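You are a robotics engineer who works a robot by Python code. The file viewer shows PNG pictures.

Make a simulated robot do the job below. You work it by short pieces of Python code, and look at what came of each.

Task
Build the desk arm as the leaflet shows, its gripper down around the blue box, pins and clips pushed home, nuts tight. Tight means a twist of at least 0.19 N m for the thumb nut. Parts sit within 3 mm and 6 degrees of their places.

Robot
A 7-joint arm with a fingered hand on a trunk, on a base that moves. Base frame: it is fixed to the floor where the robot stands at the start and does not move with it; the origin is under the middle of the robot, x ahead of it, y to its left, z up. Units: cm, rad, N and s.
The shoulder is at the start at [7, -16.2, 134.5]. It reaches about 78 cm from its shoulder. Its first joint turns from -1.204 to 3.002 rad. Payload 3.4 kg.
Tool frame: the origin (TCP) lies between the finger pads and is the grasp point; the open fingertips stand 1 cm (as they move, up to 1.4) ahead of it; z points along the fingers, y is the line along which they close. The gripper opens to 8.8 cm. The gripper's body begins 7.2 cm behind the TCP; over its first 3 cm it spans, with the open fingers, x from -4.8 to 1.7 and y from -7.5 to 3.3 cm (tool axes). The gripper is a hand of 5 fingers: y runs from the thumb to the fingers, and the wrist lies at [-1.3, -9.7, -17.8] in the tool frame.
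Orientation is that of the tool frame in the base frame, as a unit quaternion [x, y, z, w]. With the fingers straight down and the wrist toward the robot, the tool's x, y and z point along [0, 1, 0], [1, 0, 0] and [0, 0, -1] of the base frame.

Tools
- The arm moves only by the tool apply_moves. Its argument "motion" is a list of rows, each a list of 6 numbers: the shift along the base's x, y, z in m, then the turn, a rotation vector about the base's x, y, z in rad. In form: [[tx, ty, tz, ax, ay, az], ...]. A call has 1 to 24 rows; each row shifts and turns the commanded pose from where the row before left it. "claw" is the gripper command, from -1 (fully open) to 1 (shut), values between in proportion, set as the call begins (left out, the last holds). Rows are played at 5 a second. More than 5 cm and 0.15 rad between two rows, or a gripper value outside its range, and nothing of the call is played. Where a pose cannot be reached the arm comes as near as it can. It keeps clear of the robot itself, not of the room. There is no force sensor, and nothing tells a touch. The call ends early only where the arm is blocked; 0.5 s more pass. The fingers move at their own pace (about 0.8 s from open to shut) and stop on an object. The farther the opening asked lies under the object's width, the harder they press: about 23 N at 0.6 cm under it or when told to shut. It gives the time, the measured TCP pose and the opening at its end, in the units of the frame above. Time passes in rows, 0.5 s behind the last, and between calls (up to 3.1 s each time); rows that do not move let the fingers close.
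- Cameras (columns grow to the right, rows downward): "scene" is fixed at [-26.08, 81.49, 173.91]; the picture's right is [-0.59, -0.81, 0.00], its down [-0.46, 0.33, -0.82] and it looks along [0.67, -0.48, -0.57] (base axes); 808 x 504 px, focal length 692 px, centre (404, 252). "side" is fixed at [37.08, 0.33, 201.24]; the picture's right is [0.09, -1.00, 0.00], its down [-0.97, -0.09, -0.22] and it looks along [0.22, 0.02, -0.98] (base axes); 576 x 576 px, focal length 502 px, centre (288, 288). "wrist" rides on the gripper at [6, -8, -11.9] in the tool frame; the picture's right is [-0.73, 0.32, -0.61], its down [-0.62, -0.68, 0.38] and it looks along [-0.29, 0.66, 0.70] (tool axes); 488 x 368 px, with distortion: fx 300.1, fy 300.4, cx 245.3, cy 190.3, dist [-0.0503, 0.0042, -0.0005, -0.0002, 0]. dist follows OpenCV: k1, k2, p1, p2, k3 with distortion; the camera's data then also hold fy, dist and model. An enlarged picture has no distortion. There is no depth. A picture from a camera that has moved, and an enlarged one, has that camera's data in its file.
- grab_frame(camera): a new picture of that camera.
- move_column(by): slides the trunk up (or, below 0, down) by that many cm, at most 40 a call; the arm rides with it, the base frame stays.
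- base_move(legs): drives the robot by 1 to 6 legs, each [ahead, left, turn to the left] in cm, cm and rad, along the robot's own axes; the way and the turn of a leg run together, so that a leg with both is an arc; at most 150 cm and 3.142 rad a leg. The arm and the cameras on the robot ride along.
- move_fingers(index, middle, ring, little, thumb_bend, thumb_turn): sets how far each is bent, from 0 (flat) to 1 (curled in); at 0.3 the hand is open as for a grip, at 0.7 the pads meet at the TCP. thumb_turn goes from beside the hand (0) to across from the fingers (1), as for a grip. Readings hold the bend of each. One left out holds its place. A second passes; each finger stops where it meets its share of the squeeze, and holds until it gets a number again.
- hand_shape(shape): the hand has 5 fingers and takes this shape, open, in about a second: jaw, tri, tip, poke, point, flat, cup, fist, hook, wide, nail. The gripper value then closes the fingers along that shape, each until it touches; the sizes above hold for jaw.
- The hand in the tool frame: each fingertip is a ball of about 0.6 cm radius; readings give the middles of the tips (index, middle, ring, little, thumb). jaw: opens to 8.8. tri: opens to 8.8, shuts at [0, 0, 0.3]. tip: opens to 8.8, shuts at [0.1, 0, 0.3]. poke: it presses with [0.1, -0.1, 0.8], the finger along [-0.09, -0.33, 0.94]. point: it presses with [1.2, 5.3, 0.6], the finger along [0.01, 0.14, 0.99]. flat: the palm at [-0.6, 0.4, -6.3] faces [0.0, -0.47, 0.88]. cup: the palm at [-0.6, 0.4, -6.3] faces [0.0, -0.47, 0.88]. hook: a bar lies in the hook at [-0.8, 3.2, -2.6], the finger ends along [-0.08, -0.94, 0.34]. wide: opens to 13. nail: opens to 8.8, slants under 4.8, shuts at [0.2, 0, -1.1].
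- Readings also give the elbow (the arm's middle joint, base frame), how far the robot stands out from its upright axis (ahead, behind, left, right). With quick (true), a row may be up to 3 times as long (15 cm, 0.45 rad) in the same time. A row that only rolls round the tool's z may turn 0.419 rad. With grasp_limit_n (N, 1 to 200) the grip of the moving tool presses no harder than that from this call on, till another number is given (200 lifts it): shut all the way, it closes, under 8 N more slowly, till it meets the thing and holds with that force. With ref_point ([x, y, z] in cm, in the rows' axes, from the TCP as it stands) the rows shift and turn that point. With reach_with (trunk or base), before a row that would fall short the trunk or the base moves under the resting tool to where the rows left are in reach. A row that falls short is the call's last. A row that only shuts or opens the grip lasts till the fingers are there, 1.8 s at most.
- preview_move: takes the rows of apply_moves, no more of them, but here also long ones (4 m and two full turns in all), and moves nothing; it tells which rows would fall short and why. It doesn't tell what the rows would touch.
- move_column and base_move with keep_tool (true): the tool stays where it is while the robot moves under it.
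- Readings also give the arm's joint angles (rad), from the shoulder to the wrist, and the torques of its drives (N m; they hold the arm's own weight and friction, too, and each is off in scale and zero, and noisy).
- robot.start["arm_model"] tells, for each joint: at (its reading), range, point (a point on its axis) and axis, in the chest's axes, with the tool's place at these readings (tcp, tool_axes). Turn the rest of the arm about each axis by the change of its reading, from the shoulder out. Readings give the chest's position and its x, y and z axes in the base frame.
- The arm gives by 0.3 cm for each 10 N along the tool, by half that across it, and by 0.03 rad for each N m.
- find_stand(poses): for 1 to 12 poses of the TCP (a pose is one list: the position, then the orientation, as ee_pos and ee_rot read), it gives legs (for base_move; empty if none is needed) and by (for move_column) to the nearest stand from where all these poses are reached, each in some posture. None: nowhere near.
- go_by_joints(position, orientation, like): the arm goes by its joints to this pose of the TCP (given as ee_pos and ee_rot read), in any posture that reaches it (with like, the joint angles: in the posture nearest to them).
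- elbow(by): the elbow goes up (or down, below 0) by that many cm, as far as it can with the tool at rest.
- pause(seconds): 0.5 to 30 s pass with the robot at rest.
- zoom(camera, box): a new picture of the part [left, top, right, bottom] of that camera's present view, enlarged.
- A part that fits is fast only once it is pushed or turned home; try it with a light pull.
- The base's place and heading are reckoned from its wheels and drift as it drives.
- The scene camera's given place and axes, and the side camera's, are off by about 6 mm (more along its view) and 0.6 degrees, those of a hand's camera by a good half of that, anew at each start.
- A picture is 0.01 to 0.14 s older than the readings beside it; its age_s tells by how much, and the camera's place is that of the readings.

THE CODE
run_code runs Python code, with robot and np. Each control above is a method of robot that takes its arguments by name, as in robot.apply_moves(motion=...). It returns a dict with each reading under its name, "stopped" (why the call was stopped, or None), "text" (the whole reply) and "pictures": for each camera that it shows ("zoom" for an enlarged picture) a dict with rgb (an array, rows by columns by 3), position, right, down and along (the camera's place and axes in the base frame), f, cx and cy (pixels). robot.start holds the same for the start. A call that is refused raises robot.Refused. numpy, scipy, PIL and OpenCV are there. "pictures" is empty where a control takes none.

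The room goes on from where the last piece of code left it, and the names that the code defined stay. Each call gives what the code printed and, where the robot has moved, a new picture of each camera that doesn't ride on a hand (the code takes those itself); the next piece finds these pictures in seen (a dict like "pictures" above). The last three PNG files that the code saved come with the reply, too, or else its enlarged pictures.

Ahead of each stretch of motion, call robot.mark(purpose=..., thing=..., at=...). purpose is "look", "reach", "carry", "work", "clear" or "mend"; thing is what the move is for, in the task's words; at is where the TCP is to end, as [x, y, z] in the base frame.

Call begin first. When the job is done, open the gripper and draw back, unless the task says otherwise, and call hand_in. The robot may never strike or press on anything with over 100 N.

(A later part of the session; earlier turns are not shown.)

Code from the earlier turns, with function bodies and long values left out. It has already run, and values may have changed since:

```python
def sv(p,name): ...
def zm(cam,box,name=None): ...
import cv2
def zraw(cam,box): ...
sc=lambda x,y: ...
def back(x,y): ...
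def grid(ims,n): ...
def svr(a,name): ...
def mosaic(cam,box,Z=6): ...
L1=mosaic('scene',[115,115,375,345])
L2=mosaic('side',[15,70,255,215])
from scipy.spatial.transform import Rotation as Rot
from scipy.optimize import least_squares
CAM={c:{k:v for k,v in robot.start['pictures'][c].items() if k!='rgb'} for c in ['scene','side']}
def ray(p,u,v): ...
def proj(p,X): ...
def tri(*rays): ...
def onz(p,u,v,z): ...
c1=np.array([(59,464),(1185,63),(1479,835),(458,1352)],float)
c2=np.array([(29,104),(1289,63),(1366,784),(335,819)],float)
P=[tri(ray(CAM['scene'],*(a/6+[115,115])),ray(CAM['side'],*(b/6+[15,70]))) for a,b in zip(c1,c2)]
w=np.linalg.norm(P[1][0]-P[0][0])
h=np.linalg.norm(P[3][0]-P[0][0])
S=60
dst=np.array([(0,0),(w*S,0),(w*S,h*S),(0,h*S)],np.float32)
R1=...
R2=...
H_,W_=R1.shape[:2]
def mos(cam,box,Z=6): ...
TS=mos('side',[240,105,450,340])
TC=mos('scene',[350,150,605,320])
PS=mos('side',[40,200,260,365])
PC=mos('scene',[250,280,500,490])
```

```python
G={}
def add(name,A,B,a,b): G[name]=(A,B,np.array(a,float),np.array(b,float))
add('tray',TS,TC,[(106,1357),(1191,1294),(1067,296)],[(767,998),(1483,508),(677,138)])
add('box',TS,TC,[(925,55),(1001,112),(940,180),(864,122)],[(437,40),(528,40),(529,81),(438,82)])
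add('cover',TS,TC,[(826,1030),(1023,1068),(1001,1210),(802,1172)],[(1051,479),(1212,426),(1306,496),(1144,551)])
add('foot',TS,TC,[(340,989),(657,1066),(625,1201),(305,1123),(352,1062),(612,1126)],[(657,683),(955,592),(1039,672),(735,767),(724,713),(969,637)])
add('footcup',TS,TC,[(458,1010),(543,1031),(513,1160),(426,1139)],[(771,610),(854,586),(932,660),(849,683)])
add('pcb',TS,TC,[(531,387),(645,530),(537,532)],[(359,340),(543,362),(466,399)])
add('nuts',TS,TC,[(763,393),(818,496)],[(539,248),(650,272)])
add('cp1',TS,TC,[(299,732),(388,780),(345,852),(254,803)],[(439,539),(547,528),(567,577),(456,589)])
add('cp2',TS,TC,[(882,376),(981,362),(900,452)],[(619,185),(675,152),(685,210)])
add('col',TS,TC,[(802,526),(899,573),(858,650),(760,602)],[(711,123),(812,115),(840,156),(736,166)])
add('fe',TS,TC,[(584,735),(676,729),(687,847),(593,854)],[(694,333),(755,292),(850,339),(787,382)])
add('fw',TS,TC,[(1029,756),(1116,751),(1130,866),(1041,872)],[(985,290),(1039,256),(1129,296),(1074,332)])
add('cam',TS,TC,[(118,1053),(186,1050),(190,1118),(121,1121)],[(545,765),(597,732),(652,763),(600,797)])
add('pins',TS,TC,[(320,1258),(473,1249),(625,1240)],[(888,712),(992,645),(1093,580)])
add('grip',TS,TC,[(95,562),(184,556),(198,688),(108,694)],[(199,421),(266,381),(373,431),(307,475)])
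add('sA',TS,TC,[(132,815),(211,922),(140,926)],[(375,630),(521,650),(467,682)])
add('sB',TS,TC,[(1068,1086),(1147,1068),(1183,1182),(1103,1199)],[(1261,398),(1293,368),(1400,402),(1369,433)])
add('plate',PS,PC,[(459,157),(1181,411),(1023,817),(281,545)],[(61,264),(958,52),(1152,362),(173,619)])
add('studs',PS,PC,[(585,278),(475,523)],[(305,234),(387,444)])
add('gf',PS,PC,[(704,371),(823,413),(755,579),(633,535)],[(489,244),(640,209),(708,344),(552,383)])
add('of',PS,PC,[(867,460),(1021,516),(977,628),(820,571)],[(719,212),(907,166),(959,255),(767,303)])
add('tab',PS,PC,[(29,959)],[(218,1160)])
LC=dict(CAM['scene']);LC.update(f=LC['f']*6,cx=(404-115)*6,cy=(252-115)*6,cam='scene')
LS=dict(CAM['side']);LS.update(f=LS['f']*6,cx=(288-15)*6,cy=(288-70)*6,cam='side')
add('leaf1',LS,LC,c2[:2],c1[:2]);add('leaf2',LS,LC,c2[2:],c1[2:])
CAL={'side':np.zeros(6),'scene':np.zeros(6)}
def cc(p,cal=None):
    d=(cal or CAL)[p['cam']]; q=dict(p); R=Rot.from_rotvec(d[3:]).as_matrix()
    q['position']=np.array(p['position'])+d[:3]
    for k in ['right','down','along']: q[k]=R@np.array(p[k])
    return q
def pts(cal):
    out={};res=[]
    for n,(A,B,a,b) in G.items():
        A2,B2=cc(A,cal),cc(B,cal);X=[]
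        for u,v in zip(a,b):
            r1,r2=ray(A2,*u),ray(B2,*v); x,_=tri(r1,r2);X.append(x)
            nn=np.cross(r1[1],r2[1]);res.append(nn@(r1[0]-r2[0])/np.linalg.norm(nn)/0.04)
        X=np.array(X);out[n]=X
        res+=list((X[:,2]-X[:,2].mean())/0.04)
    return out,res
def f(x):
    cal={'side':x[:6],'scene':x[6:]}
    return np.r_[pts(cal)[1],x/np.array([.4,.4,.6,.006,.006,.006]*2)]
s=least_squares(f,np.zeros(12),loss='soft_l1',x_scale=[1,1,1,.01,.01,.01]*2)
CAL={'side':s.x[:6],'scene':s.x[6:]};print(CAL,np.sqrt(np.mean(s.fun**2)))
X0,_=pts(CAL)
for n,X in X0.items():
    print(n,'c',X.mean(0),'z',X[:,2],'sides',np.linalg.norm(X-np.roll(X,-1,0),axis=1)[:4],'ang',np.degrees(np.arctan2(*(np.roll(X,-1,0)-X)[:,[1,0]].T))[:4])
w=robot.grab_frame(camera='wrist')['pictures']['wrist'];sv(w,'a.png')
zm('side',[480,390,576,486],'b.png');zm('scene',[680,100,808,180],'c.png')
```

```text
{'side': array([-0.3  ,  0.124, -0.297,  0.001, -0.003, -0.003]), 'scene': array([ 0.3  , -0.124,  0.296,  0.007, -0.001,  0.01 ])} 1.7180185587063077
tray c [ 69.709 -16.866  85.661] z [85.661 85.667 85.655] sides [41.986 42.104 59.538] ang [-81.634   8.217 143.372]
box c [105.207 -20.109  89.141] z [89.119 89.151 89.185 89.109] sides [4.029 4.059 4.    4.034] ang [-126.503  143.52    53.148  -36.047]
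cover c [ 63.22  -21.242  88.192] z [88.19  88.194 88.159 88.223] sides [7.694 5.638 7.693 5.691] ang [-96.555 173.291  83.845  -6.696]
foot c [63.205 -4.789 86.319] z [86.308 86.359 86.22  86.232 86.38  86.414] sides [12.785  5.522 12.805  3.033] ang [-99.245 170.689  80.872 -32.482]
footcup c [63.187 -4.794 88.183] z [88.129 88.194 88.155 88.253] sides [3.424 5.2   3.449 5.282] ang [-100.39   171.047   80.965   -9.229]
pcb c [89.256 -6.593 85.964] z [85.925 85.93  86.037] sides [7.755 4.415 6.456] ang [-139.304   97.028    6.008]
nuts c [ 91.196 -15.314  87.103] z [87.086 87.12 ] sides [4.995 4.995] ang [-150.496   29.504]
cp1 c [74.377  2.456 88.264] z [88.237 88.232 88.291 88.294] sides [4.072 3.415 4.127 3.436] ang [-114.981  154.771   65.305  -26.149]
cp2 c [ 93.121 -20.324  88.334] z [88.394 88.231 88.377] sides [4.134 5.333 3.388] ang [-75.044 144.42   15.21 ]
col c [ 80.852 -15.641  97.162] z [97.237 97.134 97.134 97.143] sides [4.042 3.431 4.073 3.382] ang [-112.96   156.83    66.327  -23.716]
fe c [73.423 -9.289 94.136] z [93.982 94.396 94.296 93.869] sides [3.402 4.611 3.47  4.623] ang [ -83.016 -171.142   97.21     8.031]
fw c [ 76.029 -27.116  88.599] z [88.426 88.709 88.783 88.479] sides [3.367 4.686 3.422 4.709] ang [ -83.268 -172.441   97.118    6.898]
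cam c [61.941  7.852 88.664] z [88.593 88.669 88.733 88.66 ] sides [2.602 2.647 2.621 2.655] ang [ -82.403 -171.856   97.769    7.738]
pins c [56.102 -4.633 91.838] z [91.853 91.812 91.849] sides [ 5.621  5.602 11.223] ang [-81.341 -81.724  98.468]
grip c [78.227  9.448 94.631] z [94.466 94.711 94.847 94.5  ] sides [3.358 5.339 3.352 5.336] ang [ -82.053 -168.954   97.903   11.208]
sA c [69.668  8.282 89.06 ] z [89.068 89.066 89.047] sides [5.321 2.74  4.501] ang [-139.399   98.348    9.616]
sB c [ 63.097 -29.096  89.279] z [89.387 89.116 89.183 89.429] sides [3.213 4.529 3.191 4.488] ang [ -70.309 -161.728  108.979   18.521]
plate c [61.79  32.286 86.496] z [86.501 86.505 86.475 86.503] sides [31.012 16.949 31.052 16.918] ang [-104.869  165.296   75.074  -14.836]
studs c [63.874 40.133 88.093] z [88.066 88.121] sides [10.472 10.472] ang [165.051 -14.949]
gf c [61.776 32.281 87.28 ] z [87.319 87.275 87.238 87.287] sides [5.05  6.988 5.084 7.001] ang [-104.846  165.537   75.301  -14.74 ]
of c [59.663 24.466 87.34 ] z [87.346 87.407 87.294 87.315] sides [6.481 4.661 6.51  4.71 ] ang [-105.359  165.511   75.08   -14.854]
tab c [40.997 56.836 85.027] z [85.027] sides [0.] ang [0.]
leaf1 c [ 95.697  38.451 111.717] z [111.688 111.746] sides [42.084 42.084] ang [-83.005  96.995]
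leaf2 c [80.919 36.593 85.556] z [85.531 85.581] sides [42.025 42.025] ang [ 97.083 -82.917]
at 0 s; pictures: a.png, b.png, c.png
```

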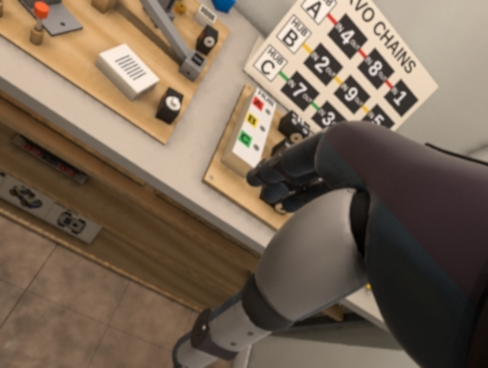

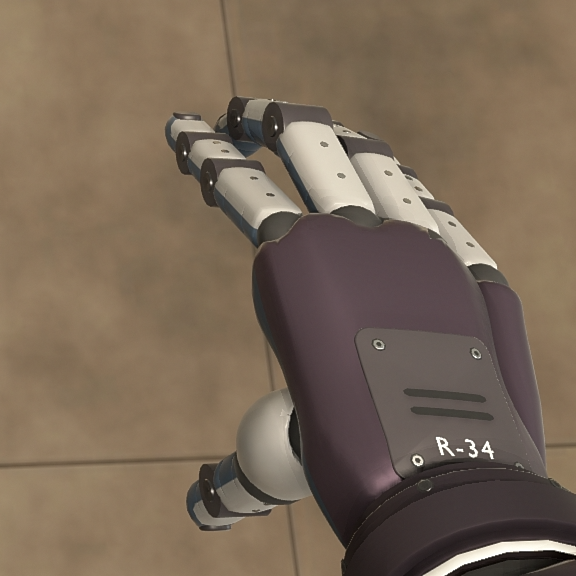

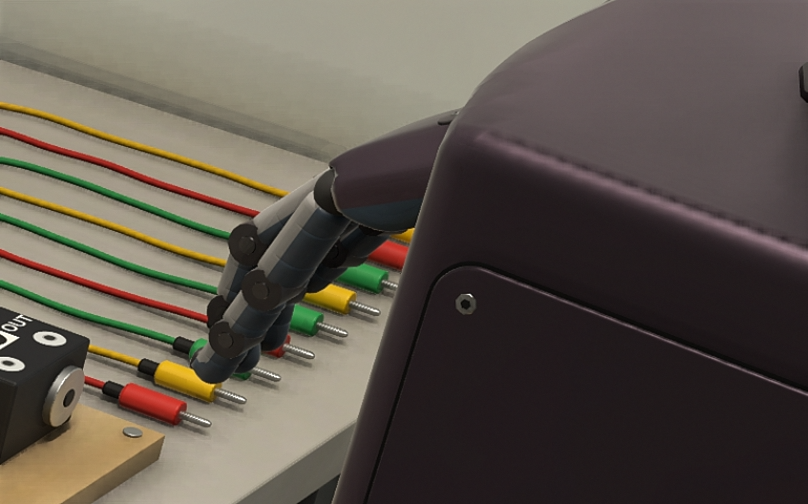

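```python
lib=r'''
import numpy as np, cv2
from scipy.spatial.transform import Rotation as Rot
from scipy.optimize import least_squares
from scipy.ndimage import map_coordinates, gaussian_filter
def Rz(deg): return Rot.from_euler('z',deg,degrees=True).as_matrix()
def T_(R=None,t=(0,0,0)):
    T=np.eye(4)
    if R is not None: T[:3,:3]=R
    T[:3,3]=t; return T
def Tz(x,y,z,deg): return T_(Rz(deg),(x,y,z))
def ap(T,P): return np.asarray(P,float)@T[:3,:3].T+T[:3,3]
inv=np.linalg.inv
def dT(v): return T_(Rot.from_rotvec(v[3:6]).as_matrix(),v[:3])
class M:
    def __init__(s): s.seg=[];s.sol=[];s.cyl=[];s.circ=[]
    def line(s,a,b): s.seg.append((np.array(a,float),np.array(b,float))); return s
    def rect(s,lx,ly,z,cx=0,cy=0,T=np.eye(4)):
        c=ap(T,[(cx+a*lx/2,cy+b*ly/2,z) for a,b in [(1,1),(-1,1),(-1,-1),(1,-1)]])
        for i in range(4): s.line(c[i],c[(i+1)%4])
        return s
    def solid(s,lx,ly,z0,z1,cx=0,cy=0,T=np.eye(4)):
        s.sol.append((T@T_(None,(cx,cy,(z0+z1)/2)),np.array([lx/2,ly/2,(z1-z0)/2]))); return s
    def box(s,lx,ly,z0,z1,cx=0,cy=0,T=np.eye(4),solid=True,bot=True,top=True):
        if top: s.rect(lx,ly,z1,cx,cy,T)
        if bot: s.rect(lx,ly,z0,cx,cy,T)
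        for a in (1,-1):
            for b in (1,-1): s.line(*ap(T,[(cx+a*lx/2,cy+b*ly/2,z0),(cx+a*lx/2,cy+b*ly/2,z1)]))
        if solid: s.solid(lx,ly,z0,z1,cx,cy,T)
        return s
    def cup(s,lx,ly,z0,z1,w,zf,cx=0,cy=0,T=np.eye(4),bot=True):
        s.box(lx,ly,z0,z1,cx,cy,T,False,bot); s.box(lx-2*w,ly-2*w,zf,z1,cx,cy,T,False)
        for a in (1,-1):
            s.solid(w,ly,z0,z1,cx+a*(lx-w)/2,cy,T); s.solid(lx,w,z0,z1,cx,cy+a*(ly-w)/2,T)
        s.solid(lx,ly,z0,max(zf,z0+1e-3),cx,cy,T); return s
    def circle(s,c,r,ax=(0,0,1)): s.circ.append((np.array(c,float),r,np.array(ax,float))); return s
    def cylinder(s,a,b,r,ends=(1,1),solid=True):
        a=np.array(a,float);b=np.array(b,float);ax=(b-a)/np.linalg.norm(b-a)
        if ends[0]: s.circle(a,r,ax)
        if ends[1]: s.circle(b,r,ax)
        s.cyl.append((a,b,r,solid)); return s
    def add(s,o,T=np.eye(4)):
        s.seg+=[(ap(T,a),ap(T,b)) for a,b in o.seg]; s.sol+=[(T@A,h) for A,h in o.sol]
        s.cyl+=[(ap(T,a),ap(T,b),r,so) for a,b,r,so in o.cyl]; s.circ+=[(ap(T,c),r,T[:3,:3]@ax) for c,r,ax in o.circ]; return s
    def moved(s,T): return M().add(s,T)
    def counts(s,step=0.15):
        return ([int(np.clip(np.linalg.norm(b-a)/step,2,40)) for a,b in s.seg],[int(np.clip(np.linalg.norm(b-a)/step,2,40)) for a,b,r,_ in s.cyl])
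    def samples(s,eye,cn):
        P=[];D=[]
        for (a,b),n in zip(s.seg,cn[0]):
            t=np.linspace(0.08,0.92,n)[:,None];P.append(a+(b-a)*t);D.append(np.tile((b-a)/(1e-9+np.linalg.norm(b-a)),(n,1)))
        for c,r,ax in s.circ:
            u=np.cross(ax,[0.31,0.55,0.77]);u/=np.linalg.norm(u);v=np.cross(ax,u);t=np.linspace(0,2*np.pi,28,endpoint=False)[:,None]
            P.append(c+r*(np.cos(t)*u+np.sin(t)*v));D.append(-np.sin(t)*u+np.cos(t)*v)
        for (a,b,r,_),n in zip(s.cyl,cn[1]):
            ax=(b-a)/np.linalg.norm(b-a);e=eye-a;e=e-ax*(e@ax);L=np.linalg.norm(e);e/=L;w=np.cross(ax,e);cs=min(r/L,.99)
            for sg in (1,-1):
                t=np.linspace(0.1,0.9,n)[:,None];P.append(a+(b-a)*t+r*(cs*e+sg*np.sqrt(1-cs*cs)*w));D.append(np.tile(ax,(n,1)))
        return np.vstack(P),np.vstack(D)
    def hides(s,P,eye,eps=0.015):
        hid=np.zeros(len(P),bool)
        for T,h in s.sol:
            Ti=inv(T);p=ap(Ti,P);d=ap(Ti,eye)-p;d[np.abs(d)<1e-9]=1e-9;hh=np.maximum(h-eps,1e-4)
            t1=(-hh-p)/d;t2=(hh-p)/d;lo=np.minimum(t1,t2).max(1);hi=np.maximum(t1,t2).min(1)
            hid|=(hi>np.maximum(lo,0))&(lo<1)
        for a,b,r,so in s.cyl:
            if not so: continue
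            L=np.linalg.norm(b-a);ax=(b-a)/L;p=P-a;d=eye-P;pz=p@ax;dz=d@ax;dz[np.abs(dz)<1e-9]=1e-9
            pp=p-pz[:,None]*ax;dd=d-dz[:,None]*ax;A=(dd*dd).sum(1)+1e-12;B=(pp*dd).sum(1);C=(pp*pp).sum(1)-(r-eps)**2;di=B*B-A*C
            sq=np.sqrt(np.maximum(di,0));t1=(eps-pz)/dz;t2=(L-eps-pz)/dz
            lo=np.maximum((-B-sq)/A,np.minimum(t1,t2));hi=np.minimum((-B+sq)/A,np.maximum(t1,t2))
            hid|=(di>0)&(hi>np.maximum(lo,0))&(lo<1)
        return hid
def proj(p,X):
    X=np.asarray(X,float); d=X-np.array(p['position'])
    z=d@np.array(p['along']); z=np.where(z<0.5,0.5,z); x=d@np.array(p['right'])/z; y=d@np.array(p['down'])/z
    if p.get('dist') is not None:
        k1,k2,p1,p2,k3=p['dist']; r2=x*x+y*y; s=1+k1*r2+k2*r2*r2+k3*r2**3
        x,y=x*s+2*p1*x*y+p2*(r2+2*x*x), y*s+p1*(r2+2*y*y)+2*p2*x*y
    return np.stack([p['cx']+p['f']*x,p['cy']+p.get('fy',p['f'])*y],-1)
_gc={}
def gimg(p):
    k=id(p['rgb'])
    if k not in _gc or _gc[k][0] is not p['rgb']:
        if len(_gc)>40: _gc.pop(next(iter(_gc)))
        _gc[k]=(p['rgb'],np.sqrt(gaussian_filter(p['rgb'].astype(np.float32),(0.7,0.7,0))+8)*16)
    return _gc[k][1]
def search(p,m,cn,R,occ=None,thr=2.0):
    eye=np.array(p['position'],float);P,D=m.samples(eye,cn);uv=proj(p,P);t=proj(p,P+D*0.02)-uv
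    tl=np.linalg.norm(t,axis=1);t/=tl[:,None]+1e-12;n=np.stack([-t[:,1],t[:,0]],1)
    H,W=p['rgb'].shape[:2]
    ok=~m.hides(P,eye)&(uv[:,0]>R+3)&(uv[:,1]>R+3)&(uv[:,0]<W-R-3)&(uv[:,1]<H-R-3)&((P-eye)@p['along']>1)
    if occ is not None: ok&=~occ.hides(P,eye)
    if p.get('mask') is not None:
        ui=np.clip(uv.astype(int),0,[W-1,H-1]); ok&=p['mask'][ui[:,1],ui[:,0]]==0
    idx=np.where(ok)[0]
    if len(idx)==0: return idx,np.zeros((0,2)),np.zeros((0,2)),np.zeros(0)
    g=gimg(p);s=np.arange(-R-1,R+1.01,0.5);ts=np.array([-2,-1,0,1,2])
    Q=uv[idx,None,None,:]+n[idx,None,None,:]*s[None,:,None,None]+t[idx,None,None,:]*ts[None,None,:,None]-0.5
    V=np.stack([map_coordinates(g[:,:,c],[Q[...,1],Q[...,0]],order=1,mode='nearest').mean(2) for c in range(3)],-1)
    Gd=np.linalg.norm(V[:,2:]-V[:,:-2],axis=2)/np.sqrt(3);ss=s[1:-1]
    pk=np.zeros_like(Gd,bool);pk[:,1:-1]=(Gd[:,1:-1]>=Gd[:,2:])&(Gd[:,1:-1]>Gd[:,:-2])
    sc=np.where(pk&(Gd>thr),np.sqrt(Gd)*np.exp(-0.5*(ss/(0.7*R))**2),0);j=sc.argmax(1);a=np.arange(len(idx));good=sc[a,j]>0
    j=np.clip(j,1,len(ss)-2);y0,y1,y2=Gd[a,j-1],Gd[a,j],Gd[a,j+1];off=ss[j]+0.25*np.clip((y0-y2)/np.minimum(y0-2*y1+y2,-1e-6),-1,1)
    return idx[good],(uv[idx]+n[idx]*off[:,None])[good],n[idx][good],np.minimum(1,np.sqrt(y1/10))[good]
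def efit(build,x0,sig,Rs=(8,5,3,2),occ=None,verbose=False,step=0.15,thr=2.0,xi=None):
    """build(x)-> list of (picture,model[,occluder]); sig: prior sigmas"""
    x0=np.array(x0,float);sig=np.array(sig,float);x=x0.copy() if xi is None else np.array(xi,float);fr=np.where(sig>0)[0]
    cns=[it[1].counts(step) for it in build(x)]
    for R in Rs:
        S=[search(it[0],it[1],cn,R*it[0].get('rs',1),it[2] if len(it)>2 else occ,thr) for it,cn in zip(build(x),cns)]
        def res(x):
            out=[]
            for it,cn,(idx,q,n,w) in zip(build(x),cns,S):
                if len(idx):
                    P=it[1].samples(np.array(it[0]['position'],float),cn)[0][idx]; out.append(((proj(it[0],P)-q)*n).sum(1)/it[0].get('rs',1))
            return np.concatenate(out)
        w0=np.concatenate([s[3]*it[0].get('w',1) for s,it in zip(S,build(x))])
        r=res(x);J=np.zeros((len(r),len(fr)))
        for k,i in enumerate(fr):
            xx=x.copy();h=min(sig[i]*1e-2,1e-3);xx[i]+=h;J[:,k]=(res(xx)-r)/h
        d=np.zeros(len(fr))
        for it_ in range(12):
            e=r+J@d;c=max(0.5,R/4);w=w0**2/(1+(e/c)**2)/4
            A=J.T@(J*w[:,None])+np.diag(1/sig[fr]**2);d=np.linalg.solve(A,-J.T@(w*r)-(x-x0)[fr]/sig[fr]**2)
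        x[fr]+=d;e=r+J@d
    sd=np.zeros(len(x));sd[fr]=np.sqrt(np.diag(inv(A)))
    return x,dict(sd=sd,n=[len(s[0]) for s in S],med=float(np.median(np.abs(e))),inl=float(np.mean(np.abs(e)<1)))
def draw(p,ms,occ=None,scale=2,pad=25,crop=True,size=None,col=(0,255,0)):
    if not isinstance(ms,list): ms=[ms]
    eye=np.array(p['position'],float);U=[]
    for m in ms:
        P,D=m.samples(eye,m.counts(0.1));h=m.hides(P,eye)|((P-eye)@p['along']<1)
        if occ is not None: h|=occ.hides(P,eye)
        U.append(proj(p,P[~h]))
    U=np.vstack(U);H,W=p['rgb'].shape[:2]
    lo=np.clip(U.min(0)-pad,0,[W-2,H-2]).astype(int) if crop else np.array([0,0]);hi=np.clip(U.max(0)+pad,lo+2,[W,H]).astype(int) if crop else np.array([W,H])
    im=p['rgb'][lo[1]:hi[1],lo[0]:hi[0]]
    im=(255*(im/255.)**0.7).astype(np.uint8)
    if size: scale=size/max(im.shape[:2])
    im=cv2.resize(im,None,fx=scale,fy=scale,interpolation=cv2.INTER_CUBIC)
    for u in (U-lo)*scale-0.5:
        if abs(u).max()<5000: cv2.circle(im,(int(u[0]*16),int(u[1]*16)),12,col,-1,cv2.LINE_AA,4)
    if size:
        o=np.zeros((size,size,3),np.uint8);o[:min(size,im.shape[0]),:min(size,im.shape[1])]=im[:size,:size];im=o
    return im
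'''
open('lib.py','w').write(lib); exec(lib)
ZT=85.66
def mPlate(d):
    m=M().box(d[0],d[1],-d[2],0)
    m.cup(d[3],d[4],0,d[5],d[6],0).cup(d[7],d[8],0,d[9],d[10],0,cx=d[11])
    for s in (1,-1): m.cylinder((d[12],s*d[13],0),(d[12],s*d[13],d[14]),d[15],ends=(1,0))
    return m
def mFoot(d):
    m=M().box(d[0],d[1],0,d[2]).cup(d[3],d[4],d[2],d[5],d[6],d[7])
    for s in (1,-1): m.circle((0,s*d[8],d[2]),d[9])
    return m
def mBox(d): return M().box(d[0],d[1],0,d[2])
def mTray(d): return M().box(d[0],d[1],-d[2],0)
def mCp(d): return M().cup(d[0],d[1],0,d[2],d[3],d[4])
OBJ={ # name: model, dims, pose, views
'plate':[mPlate,[31,17,1.2,5.05,7.0,0.8,0.3,6.5,4.7,0.8,0.3,8.1,-8.1,5.24,1.6,0.3],[61.79,32.286,86.496,-104.87],(PS,PC)],
'tray':[mTray,[42,42,0.4],[76.25,-9.6,ZT,8.3],(TS,TC)],
'foot':[mFoot,[5.5,12.8,0.65,5.24,3.44,2.52,0.26,0.65,5.24,0.35],[63.2,-4.79,ZT,-9.2],(TS,TC)],
'box':[mBox,[4,4,4],[105.207,-20.109,85.14,53.4],(TS,TC)],
'cover':[mBox,[5.67,7.7,2.5],[63.22,-21.242,ZT,-6.6],(TS,TC)],
'cp1':[mCp,[3.42,4.1,2.6,0.3,1.2],[74.377,2.456,ZT,-25.3],(TS,TC)],
}
c=X0['tray'];OBJ['tray'][2][:2]=list((c[0]+c[2])[:2]/2)
def fitobj(n,sd=0.2,sp=(.3,.3,.2,2),Rs=(8,5,3,2),occ=None):
    mf,d,ps,vs=OBJ[n];k=len(d)
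    b=lambda x:[(cc(v),mf(x[:k]).moved(Tz(*x[k:]))) for v in vs]
    x,i=efit(b,list(d)+list(ps),list(np.ones(k)*sd)+list(sp),Rs=Rs,occ=occ)
    OBJ[n][1]=x[:k];OBJ[n][2]=x[k:];print(n,x[:k],x[k:],i['n'],round(i['med'],2))
    return [draw(p,m,size=380) for p,m in b(x)]
ims=[]
for n in OBJ: ims+=fitobj(n)
svr(grid(ims,4),'a.png')
```

```text
plate [31.03  16.997  1.23   5.065  7.084  0.752  0.292  6.504  4.739  0.769  0.281  8.113 -8.114  5.211  1.6    0.286] [  61.779   32.307   86.541 -104.948] [1081, 1043] 0.26
tray [42.132 42.083  0.476] [75.635 -8.924 85.662  8.444] [204, 220] 0.2
foot [ 5.581 12.808  0.566  5.252  3.468  2.289  0.274  0.591  5.214  0.349] [63.193 -4.793 85.788 -9.329] [660, 582] 0.19
box [3.992 3.999 3.937] [105.261 -20.169  85.146  53.905] [233, 235] 0.19
cover [5.688 7.7   2.441] [ 63.216 -21.24   85.773  -6.486] [275, 269] 0.08
cp1 [3.484 4.075 2.439 0.289 1.095] [ 74.376   2.457  85.753 -25.058] [327, 288] 0.33
at 0 s; pictures: a.png
```

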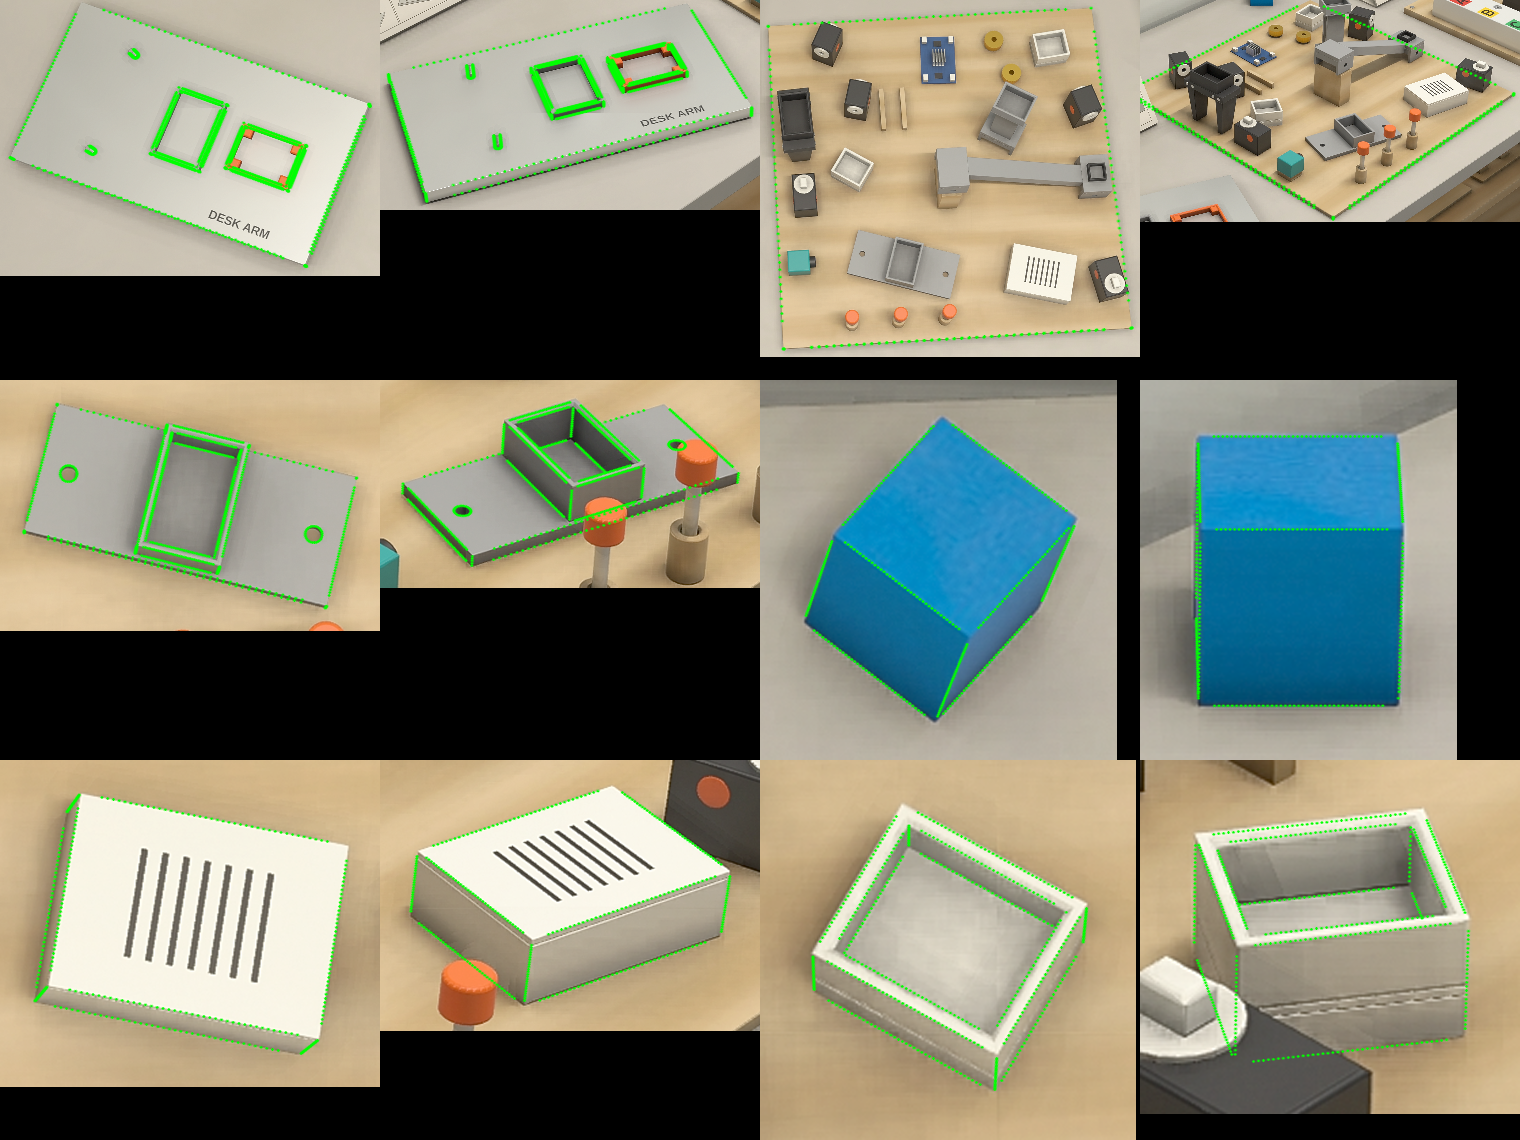

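```python
def crop(p,c,r,size=500,g=0.6):
    u,v=proj(cc(p),c); s=p['f']/((np.array(c)-p['position'])@p['along'])*r
    Mx=np.array([[size/2/s,0,size/2-u*size/2/s],[0,size/2/s,size/2-v*size/2/s]])
    im=cv2.warpAffine(p['rgb'],Mx,(size,size),flags=cv2.INTER_CUBIC)
    return (255*(im/255.)**g).astype(np.uint8)
ims=[]
for c,r in [((78.2,9.4,90),6.5),((73.4,-9.3,91),5.5),((76,-27.1,87.5),4),((80.85,-15.6,91),7),((61.9,7.85,87.3),2.6),((91.2,-15.3,86.5),4)]:
    ims+=[crop(TS,c,r,380),crop(TC,c,r,380)]
svr(grid(ims,4),'a.png')
ims=[]
for c,r in [((69.7,8.3,87.5),3.6),((63.1,-29.1,87.5),3.6),((85,-26,88),3.6),((89,7.5,88),3.6),((56.1,-4.6,89),4),((89.9,-6.5,86),4.5)]:
    ims+=[crop(TS,c,r,380),crop(TC,c,r,380)]
svr(grid(ims,4),'b.png')
ims=[crop(PS,(59.66,24.47,87),4.2,700),crop(PC,(59.66,24.47,87),4.2,700),crop(PC,(58.8,41.5,87.3),1.5,700),crop(PC,(61.8,32.3,87),4.5,700)]
svr(grid(ims,2),'c.png')
```

```text
at 0 s; pictures: a.png, b.png, c.png
```

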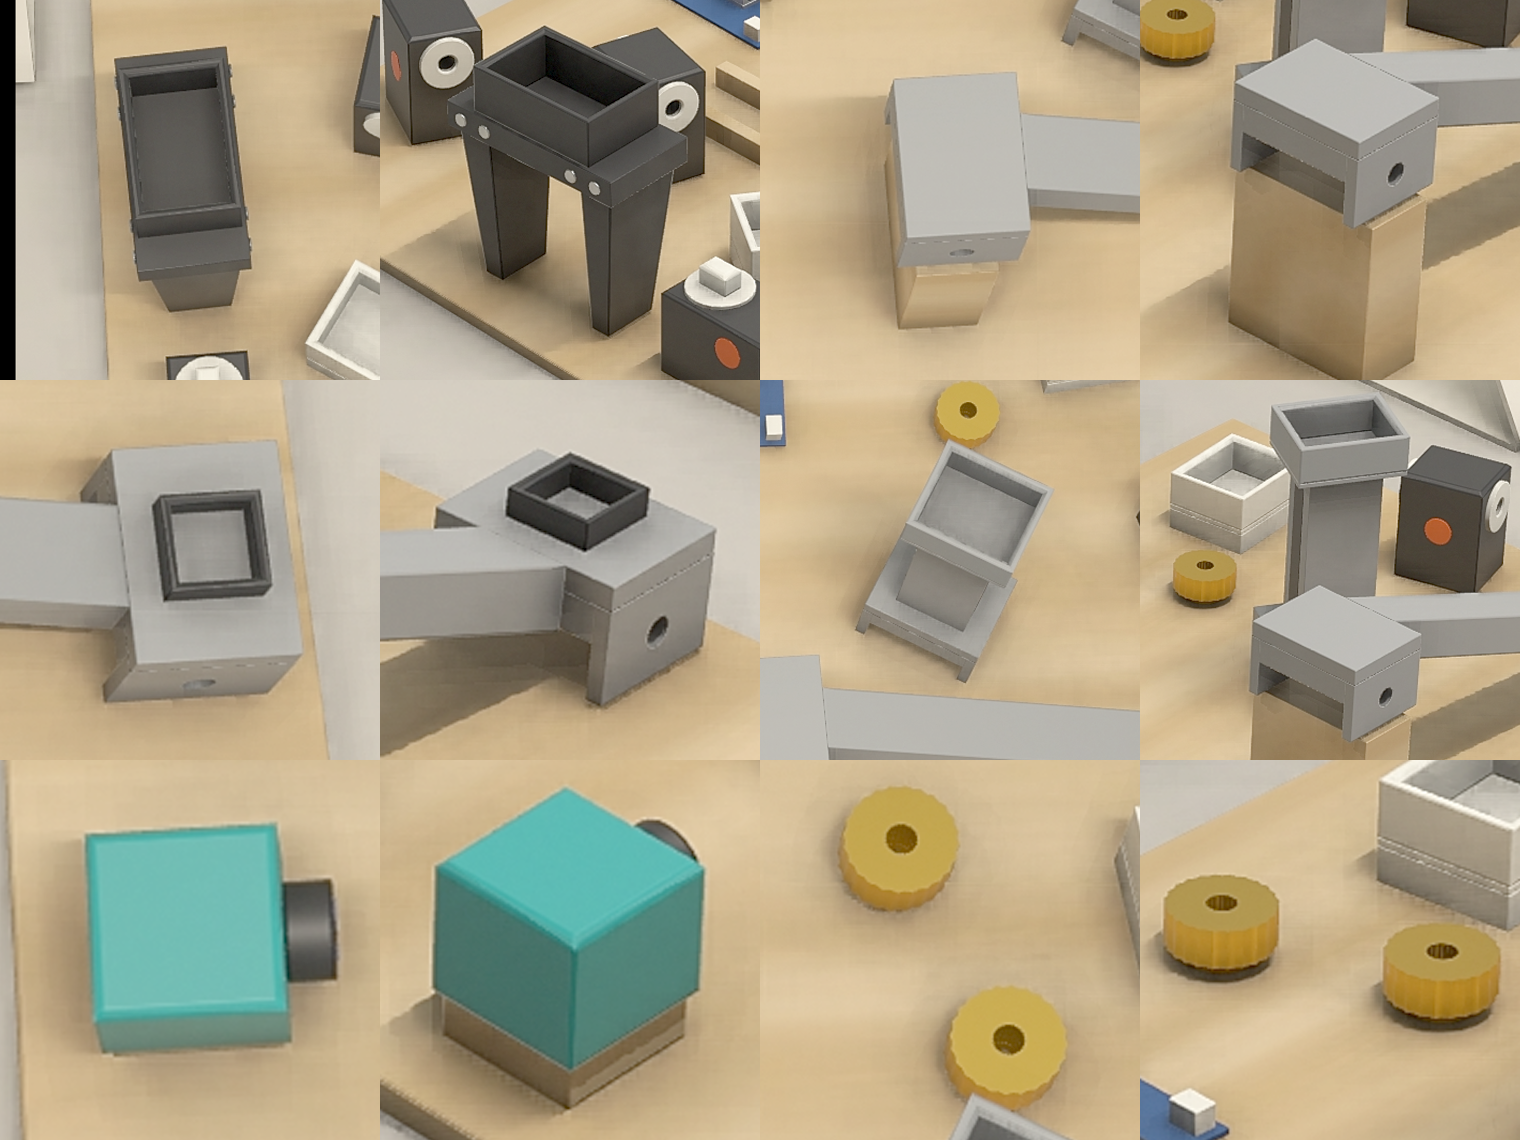

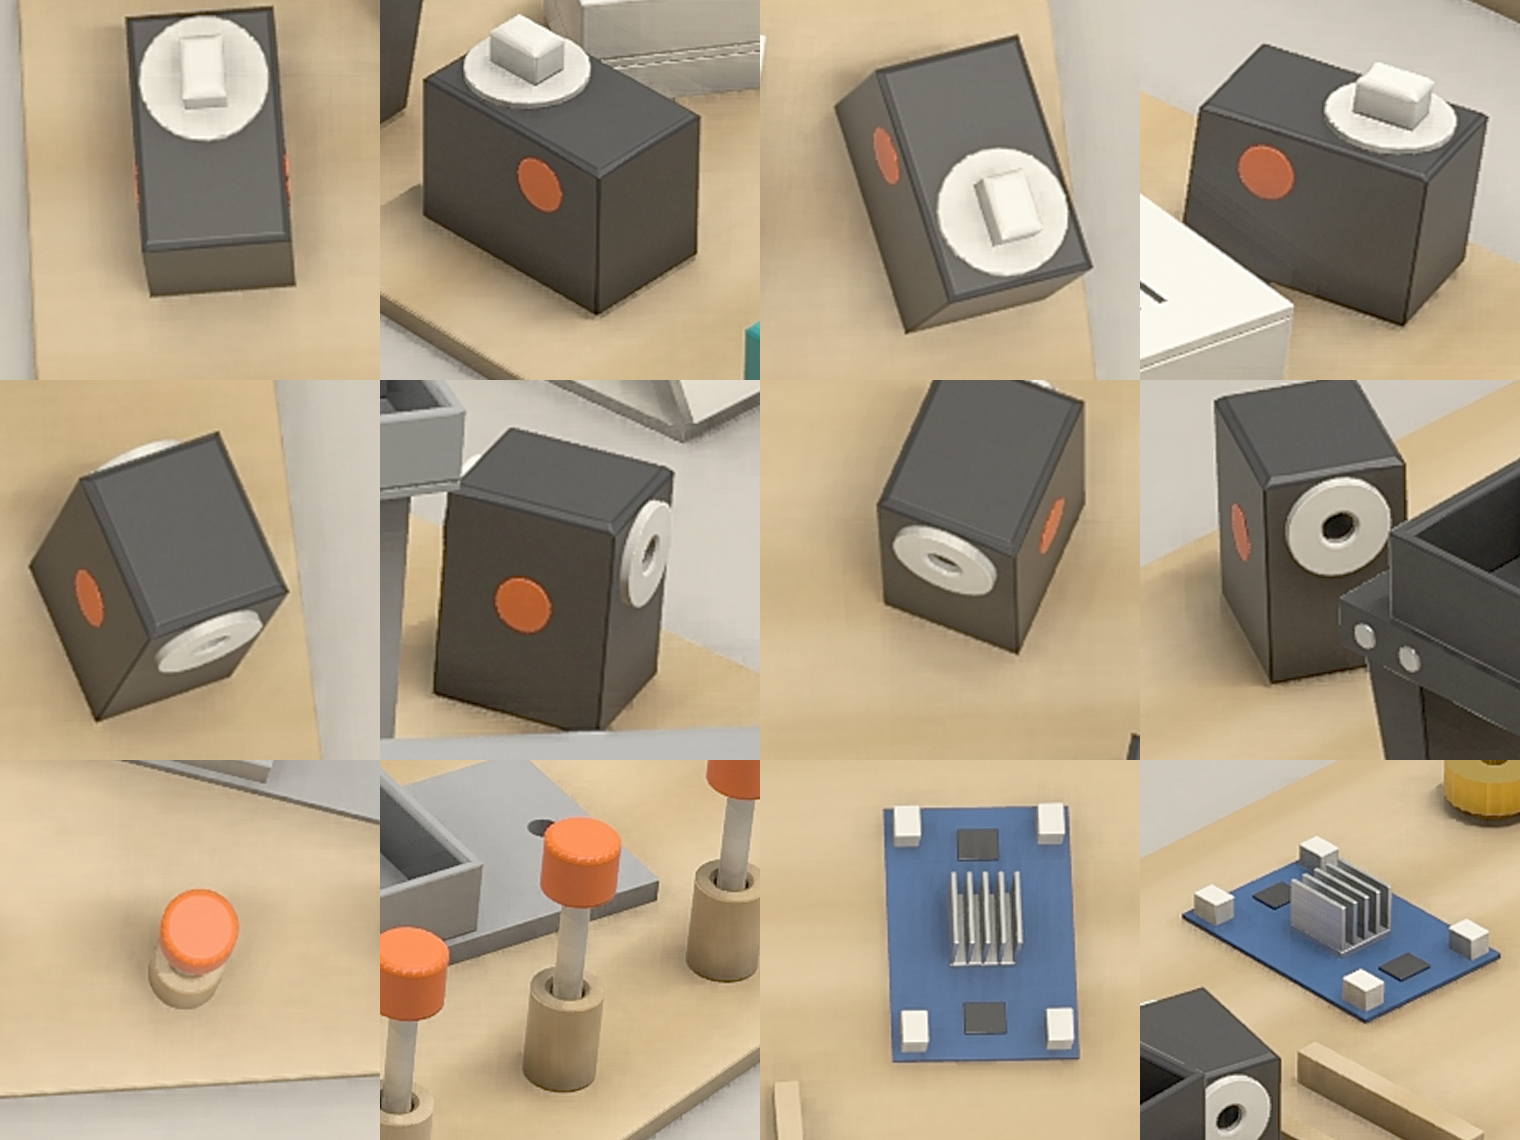

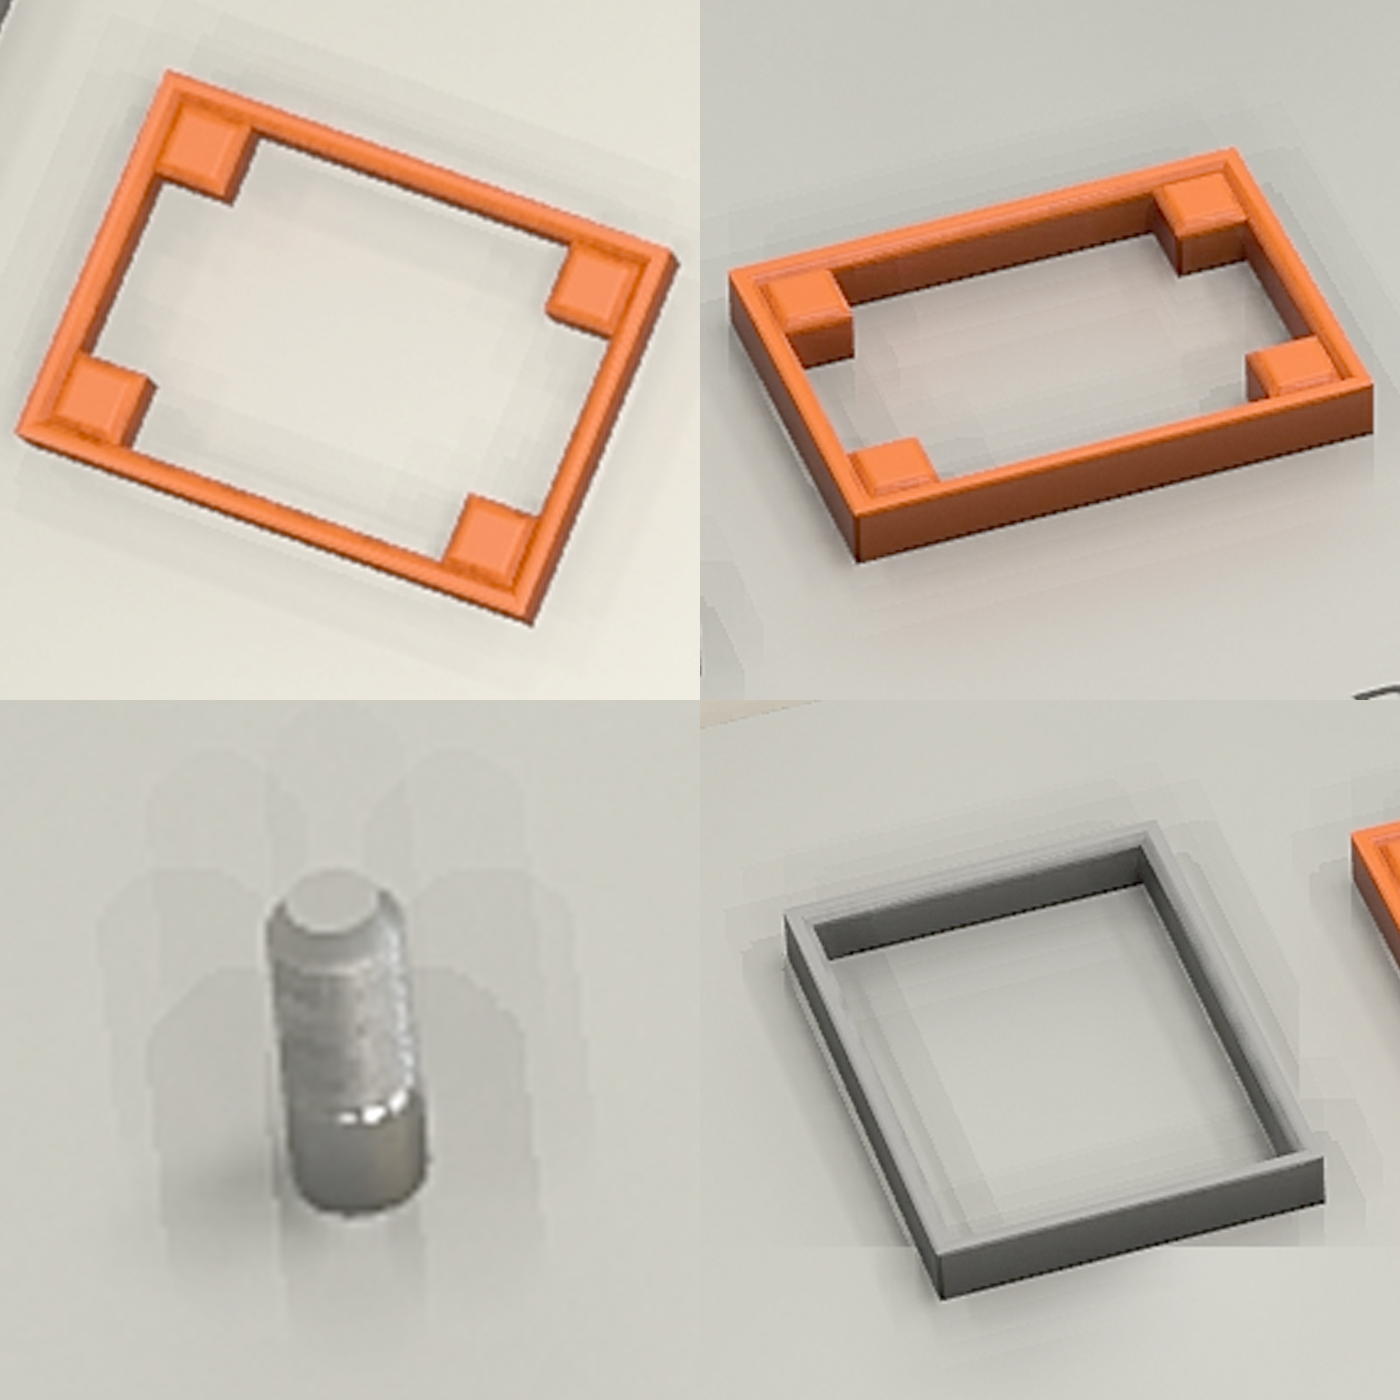

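```python
def mHS(d): # horn servo, horn toward +x
    m=M().box(d[0],d[1],0,d[2])
    m.cylinder((d[3],0,d[2]),(d[3],0,d[2]+d[5]),d[4],ends=(0,1))
    m.box(d[6],d[7],d[2]+d[5],d[8],cx=d[3])
    for s in (1,-1): m.circle((d[9],s*(d[1]/2+0.02),d[10]),d[11],(0,1,0))
    return m
def mPS(d): # pivot servo, hub along y
    m=M().box(d[0],d[1],0,d[2])
    for s in (1,-1):
        m.cylinder((0,s*d[1]/2,d[3]),(0,s*(d[1]/2+d[5]),d[3]),d[4],ends=(0,1)).circle((0,s*(d[1]/2+d[5]),d[3]),d[6],(0,1,0))
        m.circle((s*(d[0]/2+0.02),0,d[7]),d[8],(1,0,0))
    return m
def fork(lx,ly,h,t,wl,hz,hr):
    m=M().box(lx,ly,0,h,solid=False,bot=False).solid(lx,ly,h-t,h)
    for s in (1,-1):
        m.box(lx,wl,0,h-t,cy=s*(ly-wl)/2,top=False).circle((0,s*ly/2,hz),hr,(0,1,0)).line((s*lx/2,-ly/2+wl,h-t),(s*lx/2,ly/2-wl,h-t))
    return m
def mCol(d):
    m=fork(*d[:7]); m.box(d[7],d[8],d[2],d[9]).cup(d[10],d[11],d[9],d[12],d[13],d[14]); return m
def mFA(d): # origin under elbow fork... x toward the wrist
    m=M().add(fork(*d[:7]),T_(None,(0,0,d[8]))).add(fork(*d[:7]),T_(None,(d[7],0,0)))
    m.cup(d[9],d[9],d[2],d[10],d[11],d[2],cx=d[7])
    a=np.array([d[0]/2,0,d[12]]);b=np.array([d[7]-d[0]/2,0,d[13]]);L=np.linalg.norm(b-a);an=np.arctan2(a[2]-b[2],b[0]-a[0])
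    T=T_(Rot.from_euler('y',an).as_matrix(),(a+b)/2)
    for s in (1,-1):
        for z in (0,-d[15]): m.line(*ap(T,[(-L/2+.3,s*d[14]/2,z),(L/2-.3,s*d[14]/2,z)]))
    m.solid(L,d[14],-d[15],0,T=T); return m
def mGr(d):
    m=M().box(d[0],d[1],d[2],d[3]).cup(d[4],d[5],d[3],d[6],d[7],d[3])
    for s in (1,-1):
        for t in (1,-1):
            m.line((s*d[8],t*d[10],0),(s*d[8],t*d[12],d[2])).line((s*d[9],t*d[10],0),(s*d[11],t*d[12],d[2])).line((s*d[8],t*d[10],0),(s*d[9],t*d[10],0))
            for xx in (d[13],d[14]): m.circle((s*xx,t*(d[1]/2+0.05),d[15]),0.21,(0,1,0))
        m.line((s*d[8],-d[10],0),(s*d[8],d[10],0)).line((s*d[9],-d[10],0),(s*d[9],d[10],0))
        m.solid(d[9]-d[8],2*d[10],0,d[2],cx=s*(d[8]+d[9])/2)
        for fr in (.25,.5,.75): m.solid(d[9]+fr*(d[11]-d[9])-d[8],2*(d[10]+fr*(d[12]-d[10])),d[2]*fr,d[2],cx=s*(d[8]+d[9]+fr*(d[11]-d[9]))/2)
    return m
def mCam(d): return M().box(d[0],d[1],0,d[2]).cylinder((d[0]/2,0,d[3]),(d[0]/2+d[4],0,d[3]),d[5],ends=(0,1))
def mPin(d): # origin top of head, shaft down
    return M().cylinder((0,0,-d[1]),(0,0,0),d[0]).cylinder((0,0,-d[3]),(0,0,-d[1]),d[2],ends=(0,0))
def mPinH(d): return mPin(d).cylinder((0,0,-d[5]),(0,0,-d[3]),d[4])
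def mNut(d): return M().cylinder((0,0,0),(0,0,d[1]),d[0]).circle((0,0,d[1]),d[2])
def mPCB(d):
    m=M().box(d[0],d[1],0,d[2]).box(d[3],d[4],d[2],d[5])
    for s in (1,-1):
        m.rect(d[11],d[12],d[2]+0.1,cy=s*d[13])
        for t in (1,-1): m.box(d[6],d[7],d[2],d[8],cx=s*d[9],cy=t*d[10])
    return m
ZT=85.73
def zc(p,uv,z): return onz(cc(p),*uv,z)
hs=[4.55,2.8,3.45,1.0,1.2,0.2,1.25,0.85,4.35,-1.0,2.4,0.6]
ps=[2.8,3.4,4.6,3.45,1.05,0.2,0.36,2.4,0.6]
def quad(uvs,z):
    Q=np.array([zc(TS,u,z) for u in uvs]); e=Q[0]-Q[3]+Q[1]-Q[2]; print(Q.mean(0),np.linalg.norm(Q-np.roll(Q,1,0),axis=1),np.degrees(np.arctan2(e[1],e[0]))); return list(Q.mean(0)[:2])+[ZT,np.degrees(np.arctan2(e[1],e[0]))-90]
OBJ.update({
'hsA':[mHS,hs,quad([(132,815),(203,811),(211,922),(140,926)],89.15),(TS,TC)],
'hsB':[mHS,hs,quad([(1183,1182),(1113,1199),(1076,1086),(1147,1068)],89.15),(TS,TC)],
'ps1':[mPS,ps,quad([(1007,556),(1068,535),(1100,609),(1038,632)],90.3),(TS,TC)],
'ps2':[mPS,ps,quad([(226,337),(290,361),(260,434),(194,409)],90.3),(TS,TC)],
'ps3':[mPS,ps,quad([(314,517),(382,529),(367,607),(297,595)],90.3),(TS,TC)],
'cp2':[mCp,OBJ['cp1'][1],quad([(981,362),(1000,438),(900,452),(882,376)],88.2),(TS,TC)],
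'col':[mCol,[3.45,4.7,2.9,0.6,0.4,1.0,0.35,2.2,3.0,9.9,3.45,4.07,11.45,0.3,10.1],[80.852,-15.641,ZT,-23.4],(TS,TC)],
'fa':[mFA,[3.42,4.68,2.9,0.6,0.4,1.1,0.35,18.0,5.55,2.3,3.5,0.3,7.9,2.8,2.2,1.6],[73.423,-9.289,ZT,-81.7],(TS,TC)],
'gr':[mGr,[7.3,3.45,6.1,7.2,5.25,3.45,8.9,0.28,2.1,2.8,1.1,3.4,1.45,2.0,3.0,6.6],[78.227,9.448,ZT,9.5],(TS,TC)],
'cam':[mCam,[2.62,2.62,2.3,1.15,0.7,0.7],[61.94,7.85,86.4,-82.2],(TS,TC)],
'pcb':[mPCB,[4.4,6.45,0.16,1.6,1.9,1.45,0.6,0.7,0.7,1.7,2.65,1.0,0.8,2.2],[0,0,ZT,-83.5],(TS,TC)],
})
OBJ['hsA'][2][3]+=90;OBJ['hsB'][2][3]+=90
OBJ['pcb'][2][:2]=list((X0['pcb'][0]+X0['pcb'][1])[:2]/2)
for i in range(2): OBJ[f'nut{i}']=[mNut,[1.2,1.0,0.3],[*X0['nuts'][i][:2],86.1,0],(TS,TC)]
for i in range(3): OBJ[f'pin{i}']=[mPinH,[0.8,1.3,0.3,3.9,0.8,6.1],[*X0['pins'][i][:2],91.85,0],(TS,TC)]
def world(ex=(),only=None):
    m=M()
    for n,o in OBJ.items():
        if n not in ex and n!='tray' and (only is None or n in only): m.add(o[0](o[1]),Tz(*o[2]))
    return m
ims=[]
for n in ['hsA','hsB','ps1','ps2','ps3','cp2','col','fa','gr','cam','pcb','nut0','nut1','pin0','pin1','pin2']: ims+=fitobj(n,sd=0.15,sp=(.2,.2,.08,2),Rs=(7,5,4,3,2),occ=world([n]))
svr(grid(ims[:12],4),'a.png');svr(grid(ims[12:24],4),'b.png');svr(grid(ims[24:],4),'c.png')
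```

```text
[70.461  7.954 89.15 ] [4.495 2.765 4.496 2.741] 9.414821821243043
[ 63.162 -29.282  89.15 ] [4.56  2.765 4.526 2.837] -160.80605151090307
[ 84.713 -25.424  90.3  ] [3.335 2.598 3.276 2.653] 23.673685074016806
[90.313  6.97  90.3  ] [3.351 2.759 3.355 2.833] -16.416579005692693
[83.168  2.482 90.3  ] [3.339 2.722 3.321 2.782] -6.108331838287033
[ 92.827 -21.143  88.2  ] [4.093 3.381 4.109 3.37 ] -76.44656733328097
hsA [ 4.578  2.784  3.255  0.905  1.206  0.24   1.208  0.756  4.231 -0.803  2.318  0.559] [70.445  7.955 85.847  9.566] [357, 305] 0.22
hsB [ 4.59   2.77   3.267  0.902  1.208  0.26   1.208  0.807  4.243 -0.834  2.339  0.555] [  63.189  -29.314   85.848 -160.694] [324, 294] 0.31
ps1 [2.752 3.4   4.422 3.354 1.002 0.19  0.34  2.421 0.559] [ 84.748 -25.374  85.811 -65.399] [305, 299] 0.33
ps2 [2.795 3.342 4.427 3.38  1.023 0.211 0.311 2.428 0.56 ] [  90.363    6.984   85.793 -107.28 ] [307, 279] 0.29
ps3 [2.804 3.338 4.456 3.395 1.019 0.21  0.311 2.386 0.577] [ 83.193   2.504  85.779 -96.312] [306, 146] 0.19
cp2 [3.496 4.093 2.444 0.274 1.057] [  92.737  -21.177   85.756 -165.532] [327, 266] 0.32
col [ 3.402  4.69   2.957  0.634  0.398  1.001  0.351  2.06   2.824  9.874  3.453  4.081 11.391  0.286 10.074] [ 80.831 -15.645  85.724 -22.126] [701, 417] 0.29
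fa [ 3.469  4.688  2.88   0.572  0.408  1.105  0.32  18.071  5.63   2.079  3.58   0.183  8.472  2.867  2.24   1.752] [ 73.356  -9.277  85.866 -81.559] [859, 780] 0.25
gr [7.566 3.771 6.112 7.201 5.256 3.723 8.957 0.264 2.17  2.846 1.109 3.45  1.622 2.016 3.108 6.637] [78.158  9.518 85.842 11.528] [818, 808] 0.34
cam [2.593 2.582 2.17  1.139 0.693 0.684] [ 61.958   7.836  86.509 -81.097] [174, 158] 0.29
pcb [4.427 6.496 0.036 1.379 1.818 1.492 0.6   0.769 0.697 1.706 2.609 1.001 0.842 2.21 ] [ 90.447  -7.224  85.81  -84.085] [533, 417] 0.26
nut0 [1.202 0.911 0.317] [ 93.357 -14.1    86.115  -0.   ] [83, 83] 0.15
nut1 [1.199 0.916 0.315] [ 89.027 -16.561  86.12   -0.   ] [80, 83] 0.14
pin0 [0.79  1.213 0.295 3.903 0.767 6.052] [55.278  0.892 91.828  0.   ] [119, 158] 0.18
pin1 [0.786 1.214 0.298 3.895 0.769 6.042] [56.103 -4.659 91.825 -0.   ] [117, 154] 0.19
pin2 [0.787 1.212 0.294 3.888 0.771 6.044] [ 56.927 -10.212  91.826   0.   ] [119, 158] 0.16
at 0 s; pictures: a.png, b.png, c.png
```

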